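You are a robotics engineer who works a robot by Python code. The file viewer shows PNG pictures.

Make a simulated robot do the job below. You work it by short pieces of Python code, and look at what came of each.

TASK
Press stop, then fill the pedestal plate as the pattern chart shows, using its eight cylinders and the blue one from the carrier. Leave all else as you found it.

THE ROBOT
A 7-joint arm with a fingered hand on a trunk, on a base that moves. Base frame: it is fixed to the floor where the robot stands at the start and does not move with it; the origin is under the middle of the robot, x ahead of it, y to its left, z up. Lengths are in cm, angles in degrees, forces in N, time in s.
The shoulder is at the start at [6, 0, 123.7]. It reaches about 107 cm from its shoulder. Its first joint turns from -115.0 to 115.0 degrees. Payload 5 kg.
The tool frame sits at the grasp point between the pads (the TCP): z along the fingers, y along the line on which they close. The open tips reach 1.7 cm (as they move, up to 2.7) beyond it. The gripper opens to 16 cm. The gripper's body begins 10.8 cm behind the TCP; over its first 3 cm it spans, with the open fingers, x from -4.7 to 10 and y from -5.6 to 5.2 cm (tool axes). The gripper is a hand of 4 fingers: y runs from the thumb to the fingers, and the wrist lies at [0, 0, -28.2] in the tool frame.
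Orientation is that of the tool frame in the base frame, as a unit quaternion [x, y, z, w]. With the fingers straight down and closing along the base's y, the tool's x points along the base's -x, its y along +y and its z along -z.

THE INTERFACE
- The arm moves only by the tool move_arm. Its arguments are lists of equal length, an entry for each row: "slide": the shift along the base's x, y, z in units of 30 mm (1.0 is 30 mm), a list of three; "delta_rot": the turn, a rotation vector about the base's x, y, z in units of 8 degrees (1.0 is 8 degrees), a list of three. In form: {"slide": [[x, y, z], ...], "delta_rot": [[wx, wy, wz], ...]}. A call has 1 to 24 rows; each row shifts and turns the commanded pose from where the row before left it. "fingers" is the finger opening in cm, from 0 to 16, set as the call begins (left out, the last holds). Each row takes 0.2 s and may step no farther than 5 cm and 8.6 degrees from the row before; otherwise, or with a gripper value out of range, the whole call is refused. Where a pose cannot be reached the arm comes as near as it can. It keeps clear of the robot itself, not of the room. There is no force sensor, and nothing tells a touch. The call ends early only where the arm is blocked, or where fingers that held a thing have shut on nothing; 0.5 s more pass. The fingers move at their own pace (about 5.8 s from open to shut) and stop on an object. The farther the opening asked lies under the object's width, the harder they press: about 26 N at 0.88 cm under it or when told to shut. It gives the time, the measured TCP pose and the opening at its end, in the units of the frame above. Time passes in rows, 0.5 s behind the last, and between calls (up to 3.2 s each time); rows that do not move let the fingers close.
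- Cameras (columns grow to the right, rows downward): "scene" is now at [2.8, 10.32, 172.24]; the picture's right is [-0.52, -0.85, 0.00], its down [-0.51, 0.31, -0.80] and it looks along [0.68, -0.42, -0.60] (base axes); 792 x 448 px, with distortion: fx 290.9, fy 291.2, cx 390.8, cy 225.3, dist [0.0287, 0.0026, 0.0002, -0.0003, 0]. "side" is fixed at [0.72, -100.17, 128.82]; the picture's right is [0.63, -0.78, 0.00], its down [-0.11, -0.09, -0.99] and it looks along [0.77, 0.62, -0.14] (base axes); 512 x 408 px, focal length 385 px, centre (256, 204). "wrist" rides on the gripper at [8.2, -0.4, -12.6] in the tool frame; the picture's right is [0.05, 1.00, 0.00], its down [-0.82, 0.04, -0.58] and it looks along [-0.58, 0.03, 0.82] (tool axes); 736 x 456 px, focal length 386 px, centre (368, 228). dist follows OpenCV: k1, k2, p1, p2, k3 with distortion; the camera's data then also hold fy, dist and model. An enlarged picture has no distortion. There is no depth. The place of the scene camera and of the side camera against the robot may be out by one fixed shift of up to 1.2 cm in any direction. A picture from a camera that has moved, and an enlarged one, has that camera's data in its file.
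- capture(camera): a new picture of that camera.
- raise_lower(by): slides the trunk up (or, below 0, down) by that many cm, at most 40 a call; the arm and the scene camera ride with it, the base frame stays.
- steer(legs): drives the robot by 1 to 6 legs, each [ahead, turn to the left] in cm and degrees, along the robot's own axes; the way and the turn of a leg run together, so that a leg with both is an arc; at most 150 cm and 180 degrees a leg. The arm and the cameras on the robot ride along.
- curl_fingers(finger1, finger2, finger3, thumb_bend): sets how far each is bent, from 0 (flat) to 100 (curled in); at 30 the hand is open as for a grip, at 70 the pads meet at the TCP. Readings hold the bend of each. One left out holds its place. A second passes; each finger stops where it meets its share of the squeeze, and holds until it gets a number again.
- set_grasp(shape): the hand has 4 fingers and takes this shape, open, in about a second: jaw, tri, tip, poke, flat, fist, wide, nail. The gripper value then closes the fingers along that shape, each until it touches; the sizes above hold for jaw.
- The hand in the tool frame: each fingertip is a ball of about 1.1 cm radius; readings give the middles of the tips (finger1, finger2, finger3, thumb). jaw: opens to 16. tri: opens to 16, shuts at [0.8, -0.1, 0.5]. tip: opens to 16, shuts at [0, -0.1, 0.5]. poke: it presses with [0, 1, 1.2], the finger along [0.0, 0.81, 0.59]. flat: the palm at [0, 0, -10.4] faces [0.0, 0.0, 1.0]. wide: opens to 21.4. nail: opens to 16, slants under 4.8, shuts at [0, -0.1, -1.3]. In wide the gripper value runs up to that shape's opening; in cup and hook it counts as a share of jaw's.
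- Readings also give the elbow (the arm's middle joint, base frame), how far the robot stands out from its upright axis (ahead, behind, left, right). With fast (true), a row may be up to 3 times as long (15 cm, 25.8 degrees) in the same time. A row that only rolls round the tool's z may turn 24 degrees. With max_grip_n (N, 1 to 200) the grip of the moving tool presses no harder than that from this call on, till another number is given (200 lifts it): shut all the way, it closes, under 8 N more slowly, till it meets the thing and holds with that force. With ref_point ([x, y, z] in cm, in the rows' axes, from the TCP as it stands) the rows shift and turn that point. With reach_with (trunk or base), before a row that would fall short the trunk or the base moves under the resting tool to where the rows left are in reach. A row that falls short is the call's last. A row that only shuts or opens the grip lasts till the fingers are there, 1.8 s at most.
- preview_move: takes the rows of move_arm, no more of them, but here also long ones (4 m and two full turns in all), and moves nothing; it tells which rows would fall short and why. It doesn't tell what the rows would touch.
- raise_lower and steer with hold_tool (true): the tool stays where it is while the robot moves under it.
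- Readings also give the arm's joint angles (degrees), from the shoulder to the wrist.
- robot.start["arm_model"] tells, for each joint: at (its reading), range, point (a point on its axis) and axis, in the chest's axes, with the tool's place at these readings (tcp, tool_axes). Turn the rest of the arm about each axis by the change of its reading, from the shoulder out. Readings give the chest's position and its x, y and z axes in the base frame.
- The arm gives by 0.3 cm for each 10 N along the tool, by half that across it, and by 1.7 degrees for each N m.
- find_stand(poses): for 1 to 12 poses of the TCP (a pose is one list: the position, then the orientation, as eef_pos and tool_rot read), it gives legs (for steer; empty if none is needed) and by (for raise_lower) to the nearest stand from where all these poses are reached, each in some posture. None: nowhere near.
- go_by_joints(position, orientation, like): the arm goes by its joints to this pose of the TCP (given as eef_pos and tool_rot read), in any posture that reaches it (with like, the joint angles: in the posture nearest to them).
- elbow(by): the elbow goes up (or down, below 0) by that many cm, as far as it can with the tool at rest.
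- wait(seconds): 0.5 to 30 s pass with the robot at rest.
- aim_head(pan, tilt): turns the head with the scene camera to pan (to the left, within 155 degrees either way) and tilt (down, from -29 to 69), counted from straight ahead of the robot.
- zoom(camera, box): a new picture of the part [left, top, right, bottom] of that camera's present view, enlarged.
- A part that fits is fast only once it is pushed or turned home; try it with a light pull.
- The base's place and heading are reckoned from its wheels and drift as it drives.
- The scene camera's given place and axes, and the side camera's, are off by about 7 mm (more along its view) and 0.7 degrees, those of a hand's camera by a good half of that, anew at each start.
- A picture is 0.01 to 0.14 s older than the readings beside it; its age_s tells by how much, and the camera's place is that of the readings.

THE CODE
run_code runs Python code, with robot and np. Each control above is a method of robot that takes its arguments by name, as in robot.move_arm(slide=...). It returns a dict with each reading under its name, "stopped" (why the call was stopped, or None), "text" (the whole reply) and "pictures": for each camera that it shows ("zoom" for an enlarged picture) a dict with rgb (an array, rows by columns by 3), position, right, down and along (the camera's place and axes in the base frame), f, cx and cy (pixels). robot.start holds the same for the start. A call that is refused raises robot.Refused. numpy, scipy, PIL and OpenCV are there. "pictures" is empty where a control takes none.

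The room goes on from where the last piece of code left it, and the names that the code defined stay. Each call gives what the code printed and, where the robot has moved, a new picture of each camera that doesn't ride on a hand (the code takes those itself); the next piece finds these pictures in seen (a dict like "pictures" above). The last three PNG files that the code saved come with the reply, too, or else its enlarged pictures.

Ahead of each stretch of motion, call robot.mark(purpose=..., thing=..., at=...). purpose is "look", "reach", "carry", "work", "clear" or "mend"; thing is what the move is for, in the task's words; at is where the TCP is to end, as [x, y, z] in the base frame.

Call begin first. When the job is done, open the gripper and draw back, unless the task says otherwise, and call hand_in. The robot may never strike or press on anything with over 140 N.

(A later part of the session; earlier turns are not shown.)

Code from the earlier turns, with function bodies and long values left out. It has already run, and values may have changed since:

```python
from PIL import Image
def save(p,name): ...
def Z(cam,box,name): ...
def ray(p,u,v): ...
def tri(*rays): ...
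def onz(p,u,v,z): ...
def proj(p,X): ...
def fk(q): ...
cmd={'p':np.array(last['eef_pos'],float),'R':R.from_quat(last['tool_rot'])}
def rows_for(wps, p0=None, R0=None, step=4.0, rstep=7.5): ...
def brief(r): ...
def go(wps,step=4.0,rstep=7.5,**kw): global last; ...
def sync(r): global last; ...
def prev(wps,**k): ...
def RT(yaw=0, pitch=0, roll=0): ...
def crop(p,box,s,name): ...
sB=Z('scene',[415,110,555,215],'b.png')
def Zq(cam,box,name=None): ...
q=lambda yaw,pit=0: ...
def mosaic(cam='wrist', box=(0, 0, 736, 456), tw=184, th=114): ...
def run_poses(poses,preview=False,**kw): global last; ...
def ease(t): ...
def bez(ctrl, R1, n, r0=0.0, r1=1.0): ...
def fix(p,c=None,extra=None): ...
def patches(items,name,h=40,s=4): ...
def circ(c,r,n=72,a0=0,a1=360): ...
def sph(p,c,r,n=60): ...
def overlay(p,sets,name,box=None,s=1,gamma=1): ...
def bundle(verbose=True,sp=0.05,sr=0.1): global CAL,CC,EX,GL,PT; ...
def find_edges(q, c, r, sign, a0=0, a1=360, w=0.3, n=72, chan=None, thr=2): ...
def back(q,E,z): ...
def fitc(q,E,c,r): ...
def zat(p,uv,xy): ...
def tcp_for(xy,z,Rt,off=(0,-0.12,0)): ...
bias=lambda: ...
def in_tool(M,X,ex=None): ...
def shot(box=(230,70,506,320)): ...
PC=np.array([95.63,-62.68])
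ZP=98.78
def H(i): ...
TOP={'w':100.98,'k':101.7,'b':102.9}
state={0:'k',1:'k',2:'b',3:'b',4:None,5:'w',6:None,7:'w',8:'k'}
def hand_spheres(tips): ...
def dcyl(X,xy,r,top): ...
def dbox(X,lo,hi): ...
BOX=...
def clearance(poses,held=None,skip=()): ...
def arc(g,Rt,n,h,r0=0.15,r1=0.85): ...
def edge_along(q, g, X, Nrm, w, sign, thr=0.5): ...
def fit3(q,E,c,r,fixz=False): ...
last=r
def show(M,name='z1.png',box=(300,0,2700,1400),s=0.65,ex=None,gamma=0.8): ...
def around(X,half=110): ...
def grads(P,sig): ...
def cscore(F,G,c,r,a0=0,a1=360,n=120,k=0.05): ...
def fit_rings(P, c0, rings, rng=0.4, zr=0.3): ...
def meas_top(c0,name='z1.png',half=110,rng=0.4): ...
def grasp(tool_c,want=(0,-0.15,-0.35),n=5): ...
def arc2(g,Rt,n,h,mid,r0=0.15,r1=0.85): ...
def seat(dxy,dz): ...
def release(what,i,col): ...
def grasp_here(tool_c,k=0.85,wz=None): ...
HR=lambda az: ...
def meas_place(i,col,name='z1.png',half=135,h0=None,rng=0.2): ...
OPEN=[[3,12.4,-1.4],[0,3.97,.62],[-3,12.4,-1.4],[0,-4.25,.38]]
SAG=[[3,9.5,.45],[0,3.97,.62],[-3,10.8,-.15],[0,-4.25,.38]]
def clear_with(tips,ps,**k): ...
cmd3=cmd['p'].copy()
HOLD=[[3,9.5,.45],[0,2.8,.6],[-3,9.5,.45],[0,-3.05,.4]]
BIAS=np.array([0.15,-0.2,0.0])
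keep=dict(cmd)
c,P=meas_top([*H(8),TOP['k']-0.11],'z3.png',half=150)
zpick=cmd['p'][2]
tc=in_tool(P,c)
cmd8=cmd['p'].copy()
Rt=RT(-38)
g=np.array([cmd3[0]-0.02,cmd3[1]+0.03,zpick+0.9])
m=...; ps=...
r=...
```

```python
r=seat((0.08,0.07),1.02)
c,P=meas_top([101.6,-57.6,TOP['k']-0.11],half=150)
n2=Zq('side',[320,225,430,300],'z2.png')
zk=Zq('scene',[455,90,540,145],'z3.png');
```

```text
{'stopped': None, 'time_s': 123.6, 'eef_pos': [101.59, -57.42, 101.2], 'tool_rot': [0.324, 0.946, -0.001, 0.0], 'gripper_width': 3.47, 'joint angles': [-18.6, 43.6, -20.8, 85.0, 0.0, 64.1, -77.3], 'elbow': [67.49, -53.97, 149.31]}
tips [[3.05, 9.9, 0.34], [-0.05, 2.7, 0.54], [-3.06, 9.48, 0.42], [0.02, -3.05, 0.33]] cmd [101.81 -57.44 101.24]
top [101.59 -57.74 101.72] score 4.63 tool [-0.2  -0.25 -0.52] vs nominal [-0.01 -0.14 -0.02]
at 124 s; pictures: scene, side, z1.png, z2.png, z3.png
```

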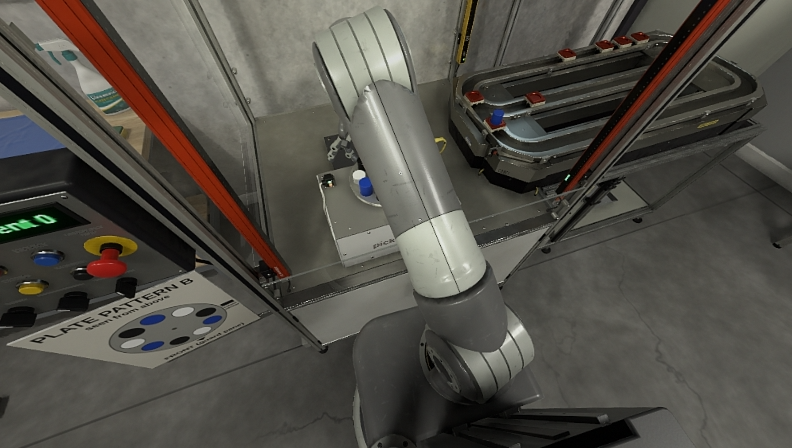

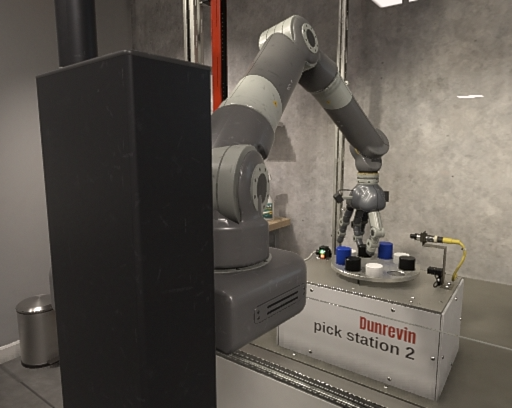

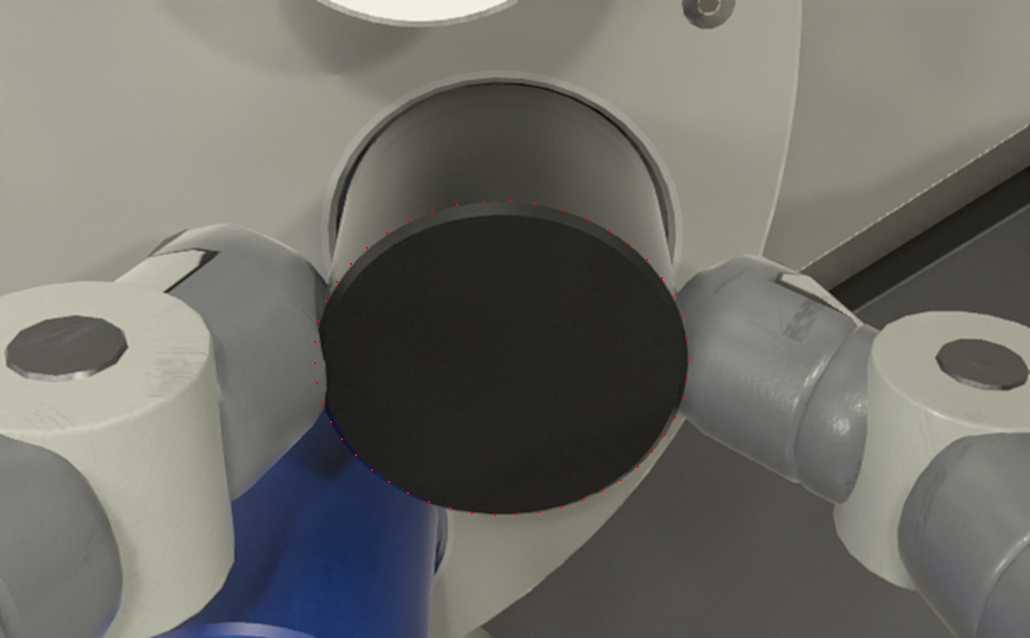

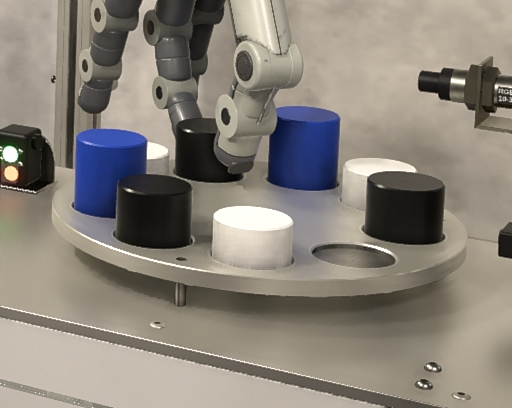

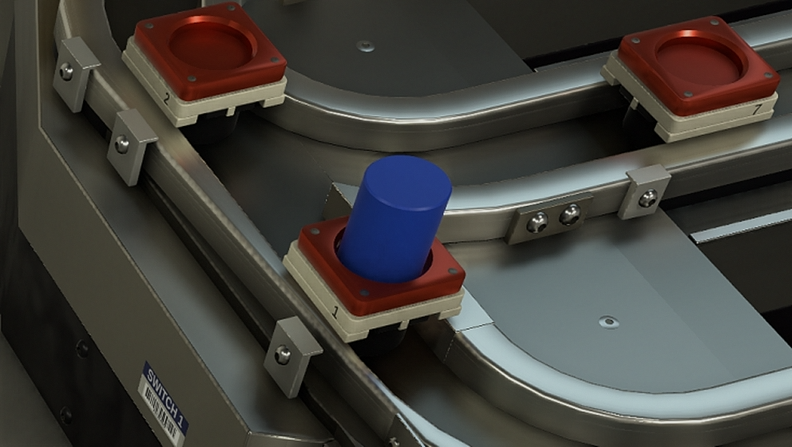

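```python
zp_=Zq('scene',[315,155,400,210],'z1.png')
sBs=dict(sB);sBs['position']=sB['position']+[-0.7,-0.3,0]
X,e=tri(ray(zk,407,183),ray(sBs,326,227));print(X,e)
for z in (99,100,101): 
    c_=onz(zk,407,183,z);u=proj(zk,circ(c_,2));print(c_,np.ptp(u[:,0]))
overlay(zp_,[(circ([91.42,-56.05,102.94],2),'red'),(circ([96.7,-54.95,100.9],2),'red')],'z1.png',s=1.5)
for pit in (10,15,20,25):
    print(pit);prev([([101.8,-57.4,112],None),([106,-85,116],RT(-30,pit/2)),([X[0],X[1],110],RT(-30,pit)),([X[0],X[1],99.3],None)],step=4.9)
```

```text
[ 115.64 -113.07   96.95] [0.12, 0.12]
[ 113.49 -111.21   99.  ] 89.49218877392786
[ 112.37 -110.31  100.  ] 90.79219836661787
[ 111.24 -109.4   101.  ] 92.1305340234751
10
19 would fall short: row 13, 14, 15, 16 (row 13: the arm is stretched; short by 2.9 cm and 0.0 degrees; no clear posture reaches the last pose from here; it does with the base 20.0 cm ahead and 0.0 to the left; with reach_with the robot looks for a place from which the rows are in reach)
fingertips at the last pose, as now bent (base frame): [[117.8, -103.0, 98.5], [116.8, -110.8, 98.8], [122.8, -106.3, 99.5], [113.9, -115.8, 99.0]]
15
19 would fall short: row 14, 15, 16 (row 14: the arm is stretched; short by 3.9 cm and 1.0 degrees; no clear posture reaches the last pose from here; it does with the base 20.0 cm ahead and 0.0 to the left; it does with the tool turned by [-15.0, -26.0, 0.0] degrees about the base axes; with reach_with the robot looks for a place from which the rows are in reach)
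fingertips at the last pose, as now bent (base frame): [[117.9, -103.1, 98.3], [116.9, -110.8, 98.8], [122.7, -106.3, 99.7], [113.9, -115.8, 99.0]]
20
19 would fall short: row 15, 16 (row 15: the arm is stretched; short by 4.5 cm and 1.0 degrees; no clear posture reaches the last pose from here; it does with the base 20.0 cm ahead and 0.0 to the left; it does with the tool turned by [-15.0, -26.0, 0.0] degrees about the base axes; with reach_with the robot looks for a place from which the rows are in reach)
fingertips at the last pose, as now bent (base frame): [[118.0, -103.1, 98.0], [116.9, -110.8, 98.8], [122.7, -106.3, 100.0], [114.0, -115.8, 99.0]]
25
19 would fall short: row 15, 16 (row 15: the arm is stretched; short by 0.5 cm and 0.0 degrees; no clear posture reaches the last pose from here; it does with the base 10.0 cm ahead and 0.0 to the left; it does with the tool turned by [-15.0, -26.0, 0.0] degrees about the base axes; with reach_with the robot looks for a place from which the rows are in reach)
fingertips at the last pose, as now bent (base frame): [[118.1, -103.2, 97.8], [117.0, -110.8, 98.8], [122.6, -106.3, 100.2], [114.0, -115.8, 99.0]]
at 124 s; pictures: scene, side, z1.png
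```

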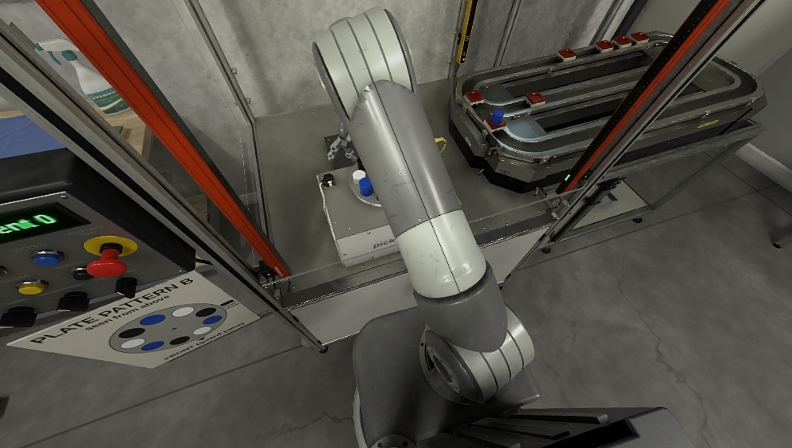

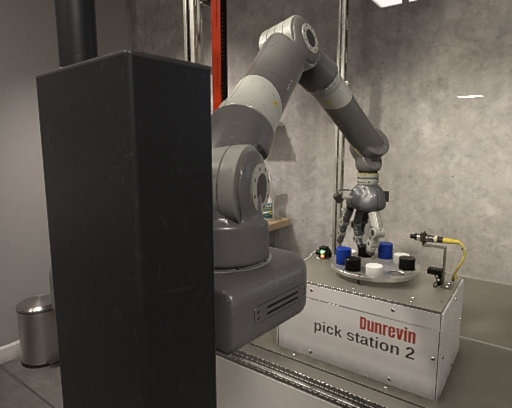

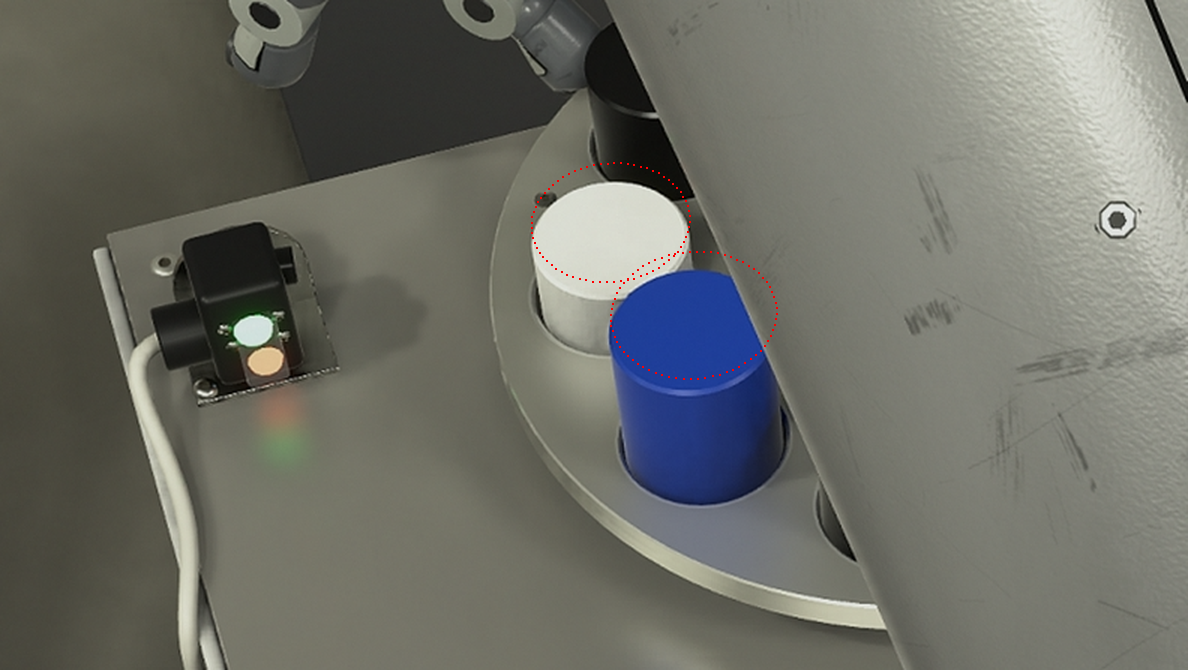

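```python
r=release('black cylinder in the back-left pocket',3,'k')
Rt=RT(-33,25);g=np.array([112.8,-110.2,105.5])
ps=arc(g,Rt,20,114,0.2,0.85)
m=clear_with(OPEN,ps);run_poses(ps+[(np.array([113.5,-111,102.5]),Rt),(np.array([113.5,-111,99.3]),Rt)],preview=True)
keep=dict(cmd)
for yaw in(-28,-31,-33,-36,-39):
    gg=np.array([*H(8),102.55]);cmd.update(p=gg,R=RT(yaw,25));print(yaw);clear_with(OPEN,[(gg,cmd['R'])]);clear_with(HOLD,[(gg,cmd['R'])])
cmd.update(keep)
```

```text
{'stopped': None, 'time_s': 125.2, 'eef_pos': [101.58, -57.42, 101.22], 'tool_rot': [0.324, 0.946, -0.001, 0.0], 'gripper_width': 5.8, 'joint angles': [-18.6, 43.6, -20.9, 85.0, 0.0, 64.1, -77.3], 'elbow': [67.56, -53.63, 148.84]}
tips [[3.02, 12.46, -1.39], [0.01, 3.99, 0.7], [-3.09, 12.4, -1.42], [0.0, -4.26, 0.45]] cmd [101.81 -57.44 101.24]
clear [('hand-nut', 0.64), ('hand-3', 0.85), ('hand-tip', 1.06), ('hand-2', 1.4), ('hand-4', 3.42)]
22 max step 3.809323130636727 2.447800906469306 every row is in reach
fingertips at the last pose, as now bent (base frame): [[117.2, -98.7, 99.4], [115.7, -107.8, 98.7], [121.8, -101.7, 101.9], [111.1, -114.6, 99.0]]
-28
clear [('hand-5', -0.01), ('hand-4', 0.8), ('hand-0', 2.15), ('hand-2', 2.29), ('hand-3', 2.29)]
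clear [('hand-6', 1.41), ('hand-5', 1.54), ('hand-2', 1.58), ('hand-0', 1.82), ('hand-7', 2.45)]
-31
clear [('hand-5', 0.49), ('hand-4', 0.69), ('hand-2', 1.79), ('hand-0', 1.95), ('hand-3', 2.32)]
clear [('hand-2', 1.28), ('hand-5', 1.67), ('hand-0', 1.67), ('hand-6', 1.79), ('hand-7', 2.61)]
-33
clear [('hand-4', 0.67), ('hand-5', 0.86), ('hand-2', 1.5), ('hand-0', 1.82), ('hand-3', 2.38)]
clear [('hand-2', 1.11), ('hand-0', 1.58), ('hand-5', 1.79), ('hand-6', 2.05), ('hand-1', 2.61)]
-36
clear [('hand-4', 0.73), ('hand-2', 1.14), ('hand-5', 1.35), ('hand-0', 1.62), ('hand-3', 2.0)]
clear [('hand-2', 0.92), ('hand-0', 1.43), ('hand-5', 2.02), ('hand-1', 2.23), ('hand-6', 2.46)]
-39
clear [('hand-4', 0.89), ('hand-2', 0.93), ('hand-0', 1.42), ('hand-3', 1.43), ('hand-5', 1.75)]
clear [('hand-2', 0.82), ('hand-0', 1.28), ('hand-1', 1.89), ('hand-5', 2.3), ('hand-6', 2.87)]
at 125 s; pictures: scene, side
```

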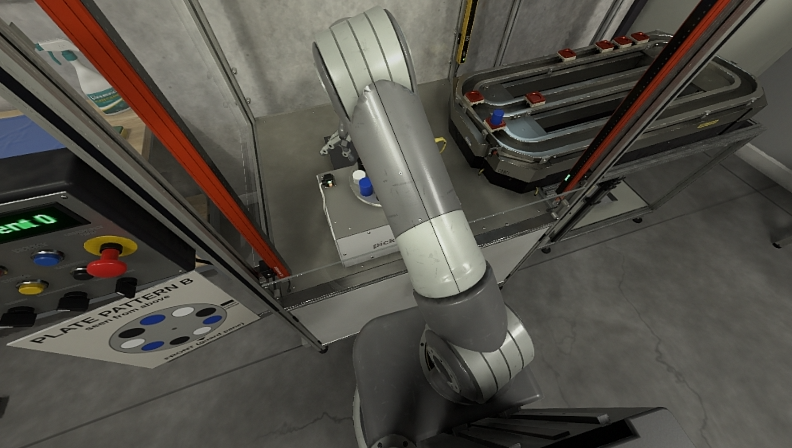

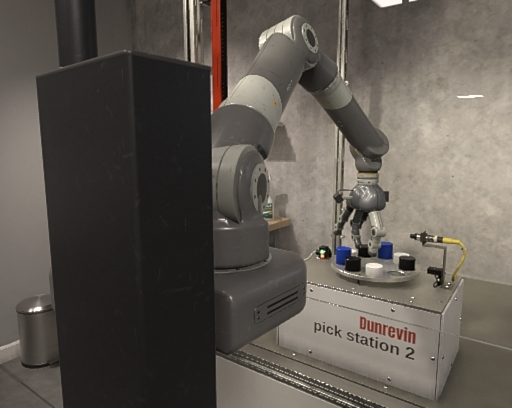

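```python
Rt=RT(-35,25)
ps=arc(g,Rt,21,118,0.2,0.8)
m=clear_with(OPEN,ps);run_poses(ps,preview=True)
robot.mark(purpose='reach',thing='blue cylinder on the carrier',at=[113,-110.5,99.5])
r=run_poses(ps)
P=around([113,-110.5,99],150);save(P,'z1.png')
save(robot.capture(camera='wrist')['pictures']['wrist'],'z2.png')
n2=Zq('side',[320,225,430,300],'z3.png')
```

```text
clear [('hand-3', 0.87), ('hand-2', 1.49), ('hand-nut', 2.86), ('hand-tip', 3.08), ('hand-4', 3.41)]
21 max step 3.862880199354338 2.4945233540189884 every row is in reach
fingertips at the last pose, as now bent (base frame): [[116.9, -98.0, 105.6], [115.0, -107.1, 104.9], [121.4, -101.3, 108.1], [110.2, -113.7, 105.2]]
{'stopped': None, 'time_s': 129.9, 'eef_pos': [112.54, -110.19, 105.61], 'tool_rot': [0.295, 0.931, -0.064, 0.205], 'gripper_width': 5.79, 'joint angles': [26.9, 66.9, -18.6, 36.3, 2.3, 62.9, -111.4], 'elbow': [71.61, -79.87, 135.24]}
tips [[3.02, 12.46, -1.39], [0.01, 3.99, 0.7], [-3.02, 12.38, -1.58], [0.0, -4.26, 0.45]] cmd [ 112.8 -110.2  105.5]
at 130 s; pictures: scene, side, z1.png, z2.png, z3.png
```

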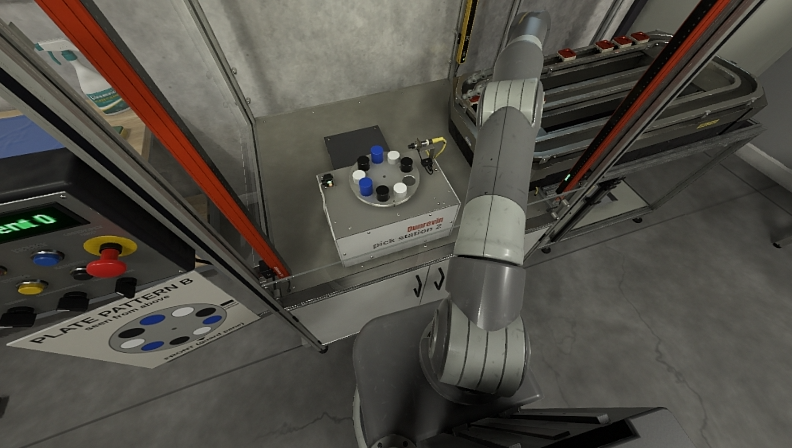

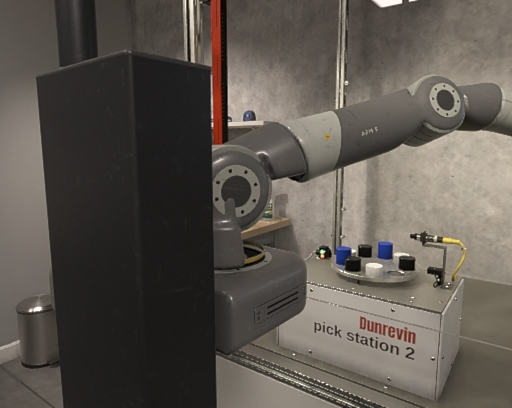

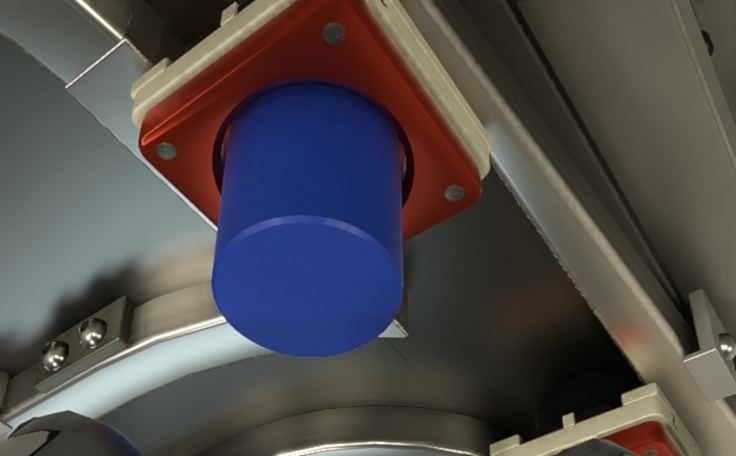

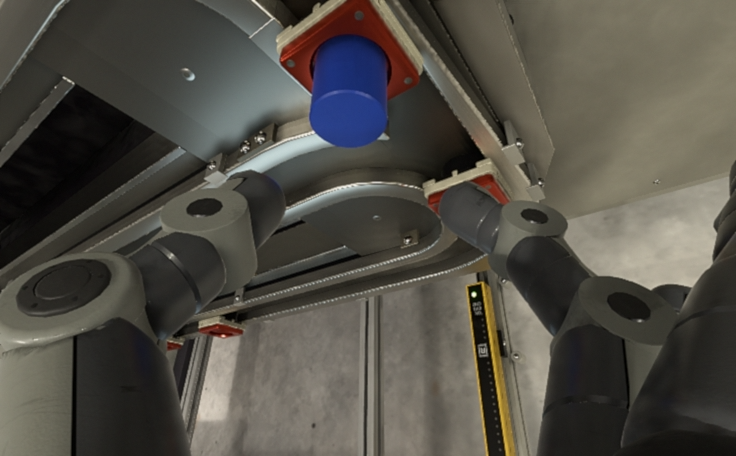

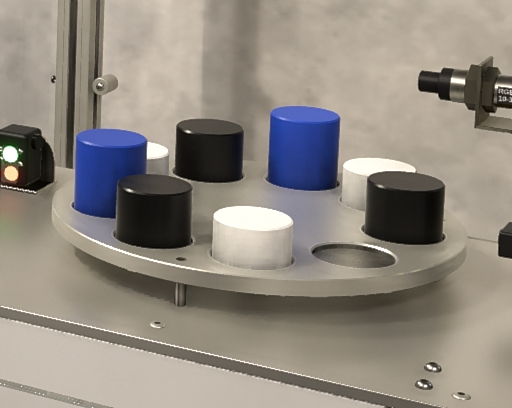

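```python
F=fix(P);E=np.array([(212,282),(403,290),(308,215),(310,357)],float)
c0,_=fit3(F,E,[113,-111,99.8],2.0);print(c0)
c,P=meas_top(c0,half=90,rng=0.3)
c,P=meas_top(c,half=90,rng=0.1)
print(c-P['eef'])
o,d=ray(zk,407,183);print('scene ray at that height',onz(zk,407,183,c[2]+.1))
Zq('scene',[540,150,600,200],'z2.png');Zq('scene',[0,190,110,260],'z3.png');
```

```text
[ 113.85 -112.48   98.92]
top [ 113.79 -112.45   98.99] score 4.51 tool [ 0.67 -1.14  6.98] vs nominal [-0.06  0.04  0.07]
top [ 113.79 -112.45   98.99] score 4.51 tool [ 0.67 -1.14  6.98] vs nominal [ 0. -0. -0.]
[ 1.25 -2.26 -6.62]
scene ray at that height [ 113.39 -111.13   99.09]
at 130 s; pictures: z1.png, z2.png, z3.png
```

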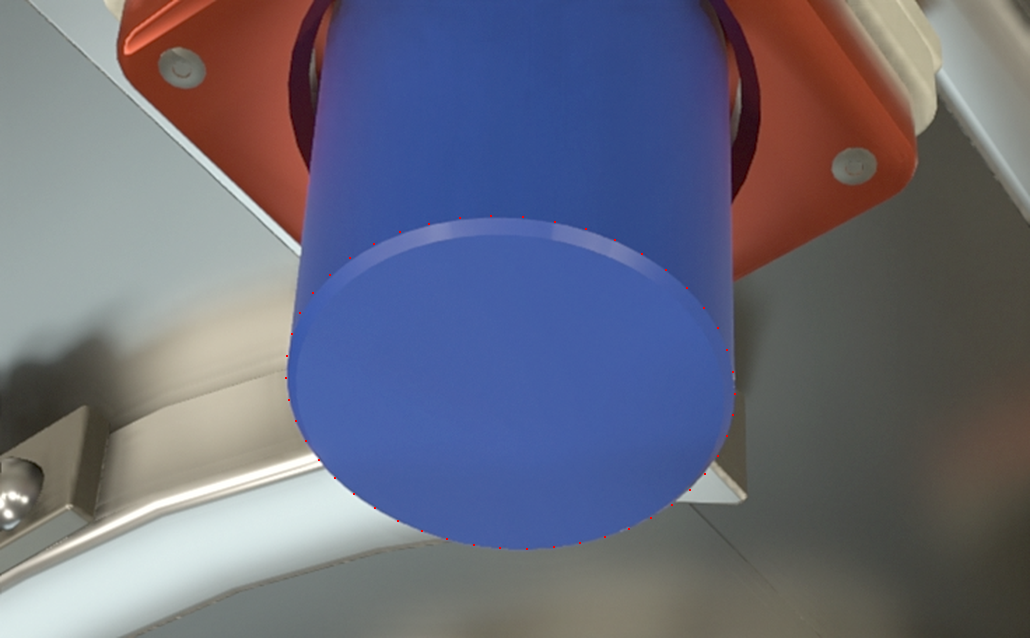

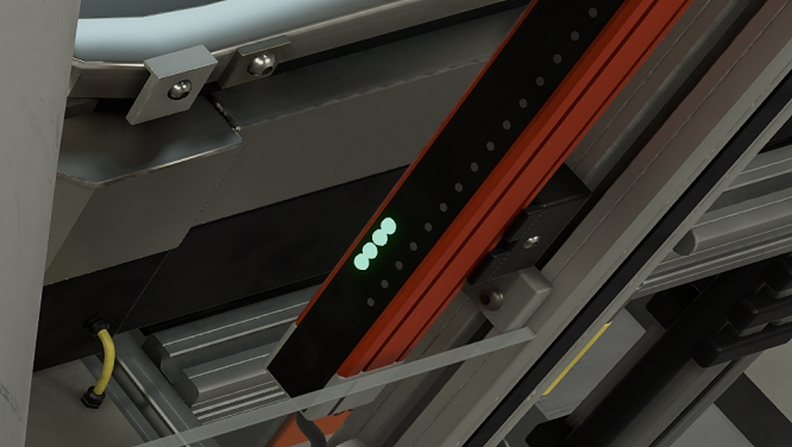

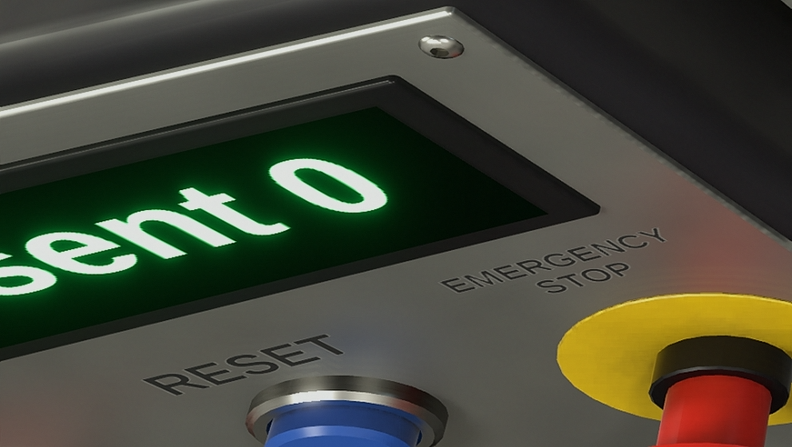

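```python
Rt=RT(-35,28);PIN=np.array([-0.03,-0.18,0.5])
g=cmd['p']+(c-P['eef'])-[0,0,0.95]-Rt.apply(PIN)
ps=bez([[g[0],g[1],g[2]+5],[g[0],g[1],g[2]+3],g],Rt,8,0,0.6)
run_poses(ps+[(g+[0,0,3],Rt),(g+[0,0,6],Rt)],preview=True)
robot.mark(purpose='reach',thing='blue cylinder on the carrier',at=g.tolist())
r=run_poses(ps)
c,P=meas_top(c,half=150,rng=0.5)
e=c-[0,0,0.95]-(P['eef']+P['rot'].apply(PIN));print('err',e)
```

```text
10 max step 3.0 0.7736545138888884 every row is in reach
fingertips at the last pose, as now bent (base frame): [[118.1, -100.0, 104.3], [116.2, -109.1, 103.8], [122.4, -103.1, 107.1], [111.4, -115.7, 104.1]]
{'stopped': None, 'time_s': 131.9, 'eef_pos': [113.64, -112.27, 98.45], 'tool_rot': [0.292, 0.926, -0.071, 0.228], 'gripper_width': 5.79, 'joint angles': [28.6, 73.8, -16.5, 33.8, 4.8, 53.7, -109.2], 'elbow': [71.77, -81.08, 130.76]}
tips [[3.02, 12.46, -1.39], [0.01, 3.99, 0.7], [-3.02, 12.38, -1.58], [0.0, -4.26, 0.45]] cmd [ 113.94 -112.16   98.36]
top [ 113.79 -112.36   99.08] score 4.14 tool [-0.44  0.02 -0.48] vs nominal [-0.01  0.09  0.09]
err [0.04 0.21 0.11]
at 132 s; pictures: scene, side, z1.png
```

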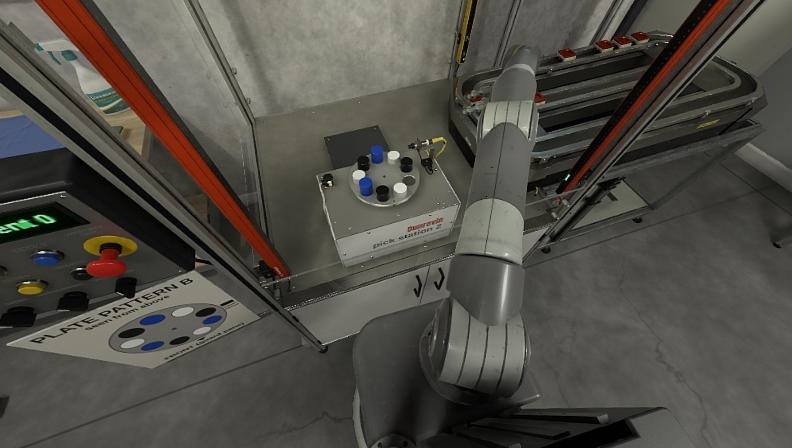

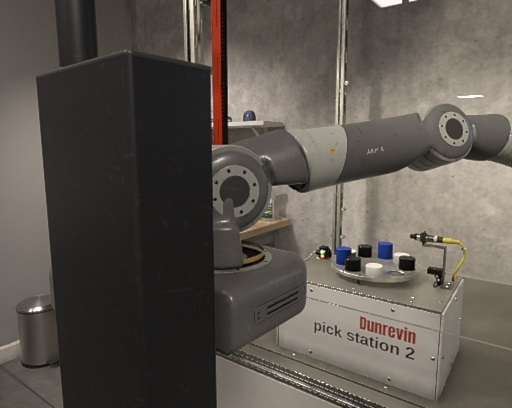

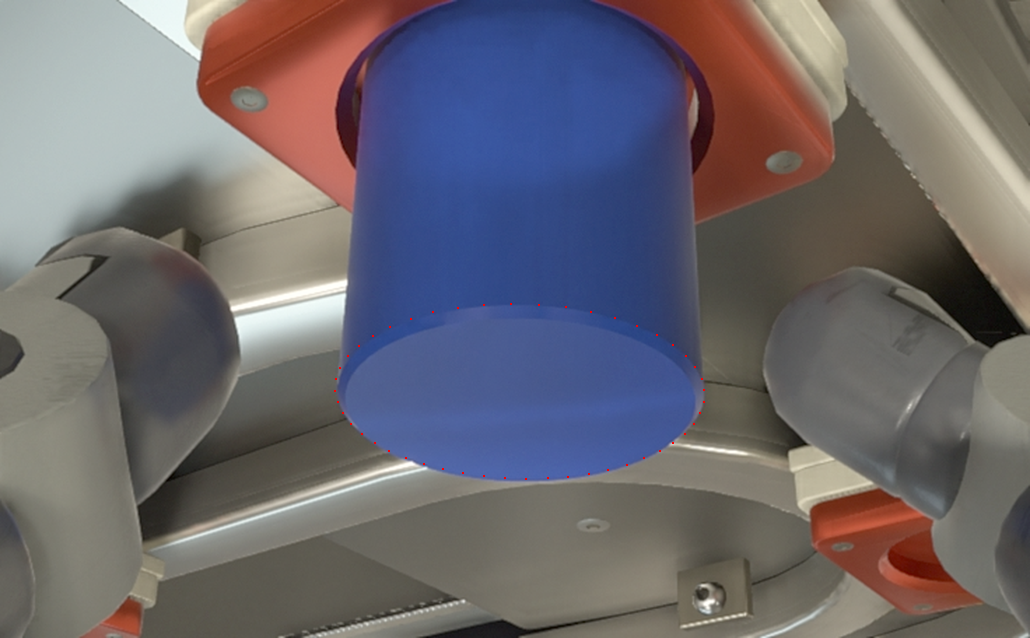

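```python
g=cmd['p']+[0.09,0.14,0.03]
r=run_poses([(g,cmd['R'])]*2,fingers=2.6,max_grip_n=10)
azc=145;TOPR=[(0,2.0,azc-110,azc+110,0.7),(0.11,1.89,0,360,1)]
c,P=meas_top(c,half=150,rng=0.3);off=c-P['eef'];print('top from tcp',off)
BOX['cable']=([96.5,-85,96],[100,-79,108.5])
Rt=RT(-36,28)
hole8=cmd8[:2]+RT(-26.3).apply([0.0,-0.17,0])[:2]
g=np.array([*(hole8-off[:2]),102.92+0.95-off[2]]);print(g)
for hh,mid in((116,(95,-92)),(118,(90,-92)),(118,(95,-92)),(120,(95,-92)),(116,(85,-92))):
    ps=arc2(g,Rt,24,hh,mid);print(hh,mid,max(p[2] for p,_ in ps));clearance(ps,held=(3.9,0.8));clear_with(HOLD,ps,held=(3.9,0.8))
```

```text
{'stopped': None, 'time_s': 132.7, 'eef_pos': [113.82, -111.98, 98.41], 'tool_rot': [0.292, 0.926, -0.071, 0.228], 'gripper_width': 3.67, 'joint angles': [28.4, 73.6, -16.5, 34.2, 4.8, 53.5, -109.0], 'elbow': [72.15, -81.24, 130.84]}
tips [[2.99, 12.19, -1.36], [0.01, 2.73, 0.65], [-3.02, 12.35, -1.26], [-0.03, -3.08, 0.35]] cmd [ 114.03 -112.02   98.39]
top [ 113.83 -112.32   98.88] score 4.0 tool [-0.4  -0.27 -0.32] vs nominal [ 0.05  0.04 -0.2 ]
top from tcp [ 0.01 -0.34  0.47]
[ 91.88 -69.65 103.4 ]
116 (95, -92) 114.13587602719292
clear [('held-nut', -0.14), ('held-cable', 0.53), ('hand-nut', 1.15), ('hand-4', 1.34), ('held-7', 1.38)]
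clear [('held-nut', -0.14), ('held-cable', 0.53), ('hand-nut', 1.2), ('hand-2', 1.31), ('held-7', 1.38)]
118 (90, -92) 115.87655769539809
clear [('hand-4', 1.34), ('held-nut', 1.36), ('held-7', 1.38), ('held-0', 1.5), ('hand-5', 1.54)]
clear [('hand-2', 1.31), ('held-nut', 1.36), ('held-7', 1.38), ('held-0', 1.5), ('hand-0', 1.67)]
118 (95, -92) 115.88636475246113
clear [('held-nut', 0.68), ('hand-4', 1.34), ('held-7', 1.38), ('held-0', 1.48), ('hand-5', 1.54)]
clear [('held-nut', 0.68), ('hand-2', 1.31), ('held-7', 1.38), ('held-0', 1.48), ('hand-0', 1.67)]
120 (95, -92) 117.63647688722544
clear [('held-nut', 1.29), ('hand-4', 1.34), ('held-7', 1.38), ('held-0', 1.49), ('hand-5', 1.54)]
clear [('held-nut', 1.29), ('hand-2', 1.31), ('held-7', 1.38), ('held-0', 1.49), ('hand-0', 1.67)]
116 (85, -92) 114.14035270562634
clear [('held-nut', 0.91), ('hand-4', 1.34), ('held-7', 1.38), ('held-0', 1.5), ('held-cable', 1.52)]
clear [('held-nut', 0.91), ('hand-2', 1.31), ('held-7', 1.38), ('held-0', 1.5), ('held-cable', 1.52)]
at 133 s; pictures: scene, side, z1.png
```

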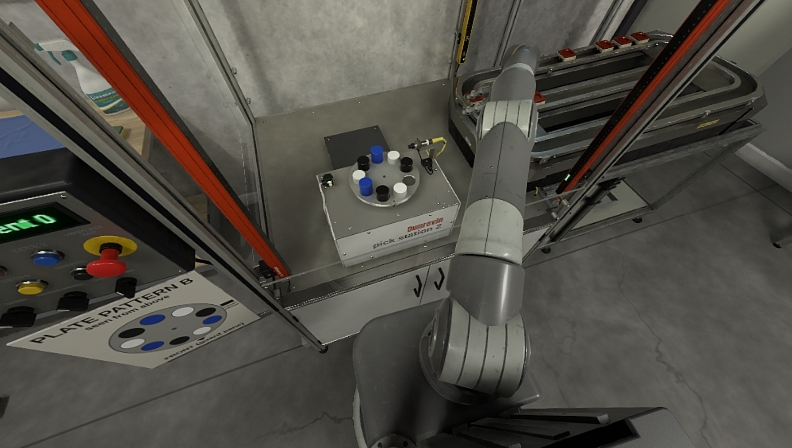

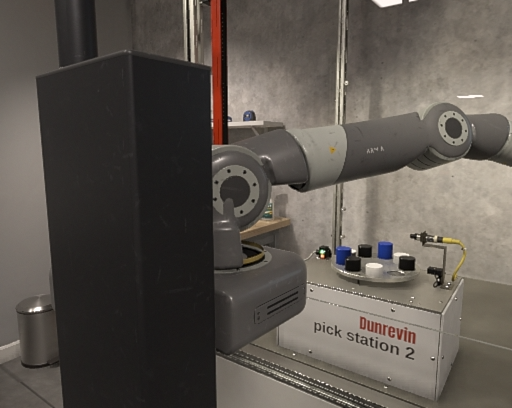

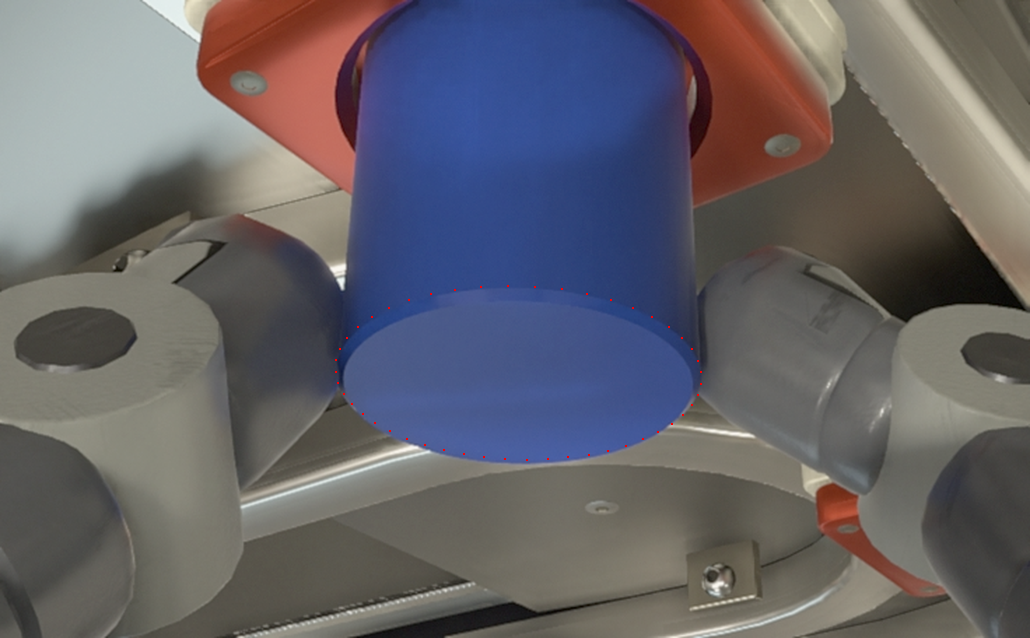

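```python
g[2]+=0.1
ps=arc2(g,Rt,24,119,(88,-92));m=min(clearance(ps,held=(3.9,0.8)),clear_with(HOLD,ps,held=(3.9,0.8)));run_poses(ps,preview=True)
robot.mark(purpose='carry',thing='blue cylinder from the carrier to the front-right pocket of the plate',at=[g[0],g[1],102.4])
r=run_poses(ps)
t0=np.array(last['eef_pos'])+off
P=around(t0-[0,0,2.5],150);F=fix(P);az=144
t,st=fit_rings(P,t0,TOPR,0.3)
b,sb=fit_rings(P,t-[0,0,4.3],[(0,2.0,az-70,az+70,1)],0.2,0)
h,sh=fit_rings(P,[91.7,-69.97,ZP+0.03],HR(az),0.24,0)
print(t,st,t-P['eef'],b,sb,h,sh,'hole-bottom',h-b)
overlay(F,[(circ(t,2,48),'red'),(circ(b,2,24,az-70,az+70),'cyan'),(circ(h,2.25,48),'lime')],'z1.png',s=1.8,gamma=0.7)
sl=Zq('side',[365,235,435,285],'z2.png');Image.fromarray(sl['rgb']).resize((1024,816),Image.BICUBIC).save('z2.png')
```

```text
clear [('held-7', 1.38), ('hand-4', 1.43), ('held-0', 1.5), ('hand-5', 1.58), ('hand-0', 1.67)]
clear [('hand-2', 1.37), ('held-7', 1.38), ('held-0', 1.5), ('hand-0', 1.7), ('held-nut', 1.91)]
24 max step 3.467018435105298 0.07419386405355749 every row is in reach
fingertips at the last pose, as now bent (base frame): [[96.1, -57.9, 103.3], [93.5, -67.5, 103.0], [100.5, -60.9, 106.1], [89.9, -72.3, 103.2]]
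{'stopped': None, 'time_s': 138.0, 'eef_pos': [91.53, -69.64, 103.77], 'tool_rot': [0.299, 0.923, -0.075, 0.231], 'gripper_width': 3.59, 'joint angles': [-32.1, 22.9, -35.5, 126.9, -19.6, 13.5, -41.3], 'elbow': [55.61, -54.02, 158.0]}
tips [[2.91, 9.41, 0.44], [0.01, 2.73, 0.65], [-3.01, 9.57, 0.44], [-0.06, -3.05, 0.36]] cmd [ 91.88 -69.65 103.5 ]
[ 91.56 -69.88 104.18] 3.7205407560879453 [ 0.03 -0.24  0.41] [ 91.53 -69.93  99.88] 2.51179398536132 [ 91.64 -70.04  98.81] 4.495277778984407 hole-bottom [ 0.11 -0.11 -1.07]
at 138 s; pictures: scene, side, z1.png, z2.png
```

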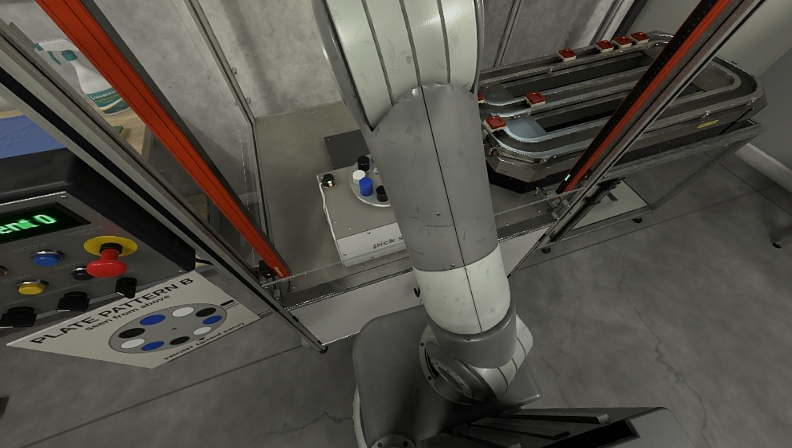

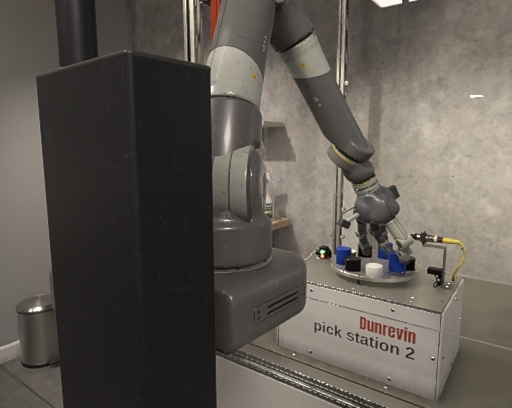

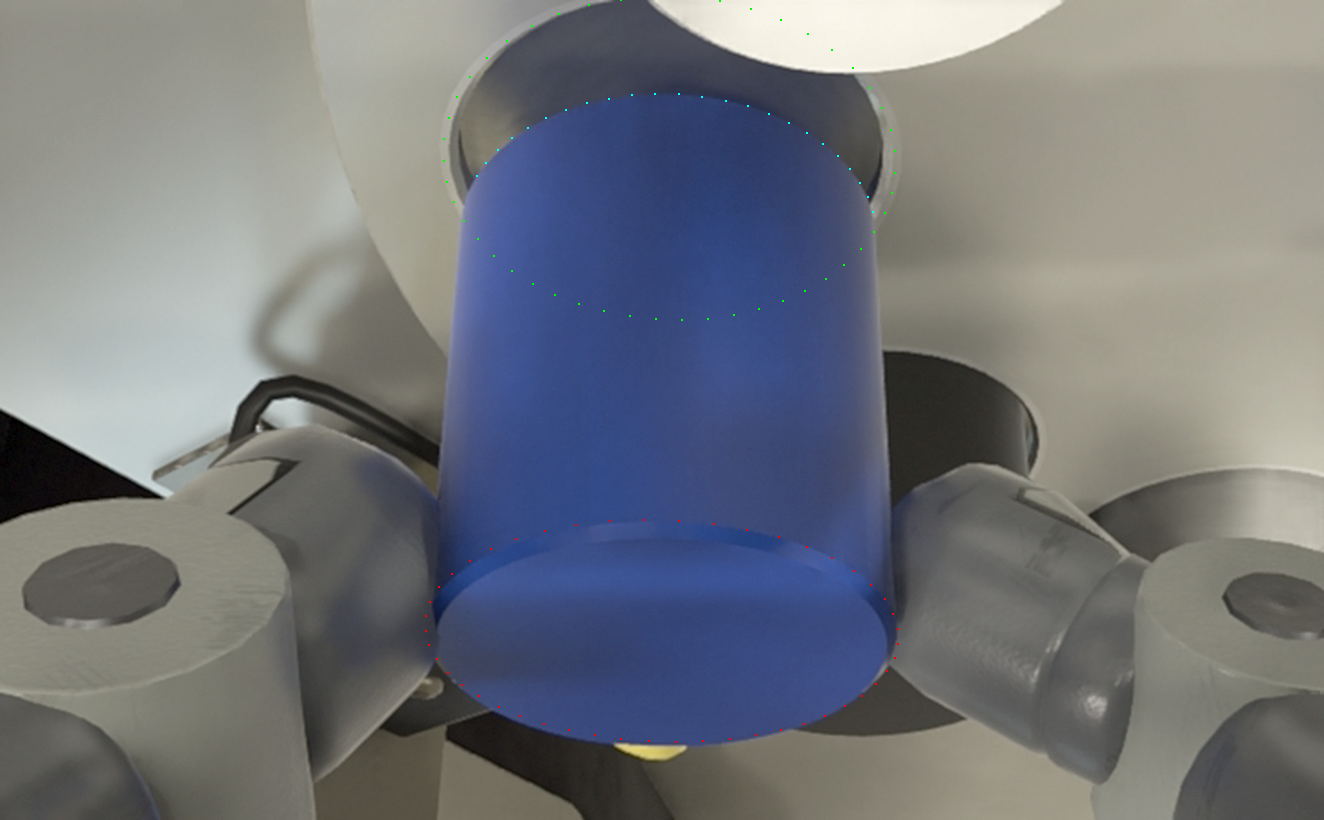

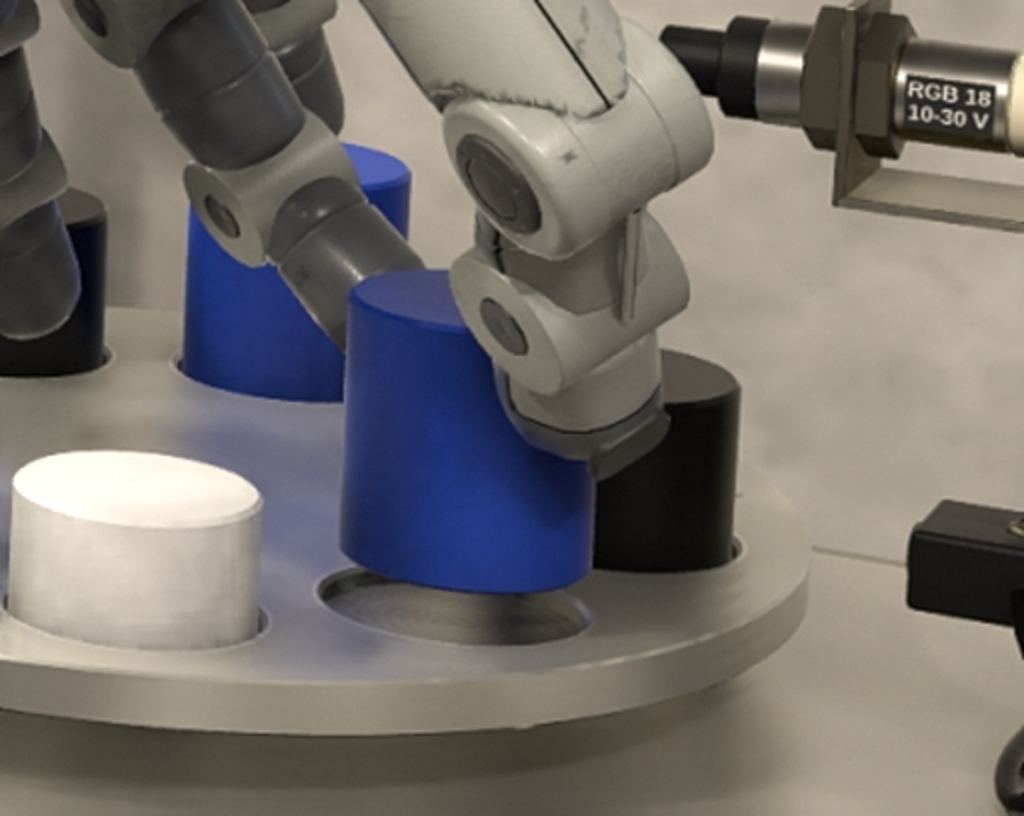

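```python
a=cmd['p'].copy();d=np.array([-0.15,0.13,0])
r=run_poses([(a+0.7*d-[0,0,0.1],cmd['R']),(a+d-[0,0,0.28],cmd['R'])])
t0=np.array(last['eef_pos'])+off
P=around(t0-[0,0,2.8],160);overlay(fix(P),[],'z1.png',s=1.8,gamma=0.7)
sl=Zq('side',[365,235,435,285],'z2.png');Image.fromarray(sl['rgb']).resize((1024,816),Image.BICUBIC).save('z2.png')
```

```text
{'stopped': None, 'time_s': 138.7, 'eef_pos': [91.49, -69.48, 103.31], 'tool_rot': [0.3, 0.923, -0.075, 0.229], 'gripper_width': 3.59, 'joint angles': [-32.2, 23.2, -35.5, 127.1, -19.5, 13.0, -40.9], 'elbow': [55.85, -54.0, 157.78]}
tips [[2.91, 9.41, 0.44], [0.01, 2.73, 0.65], [-3.01, 9.57, 0.44], [-0.06, -3.05, 0.36]] cmd [ 91.73 -69.52 103.22]
at 139 s; pictures: scene, side, z1.png, z2.png
```

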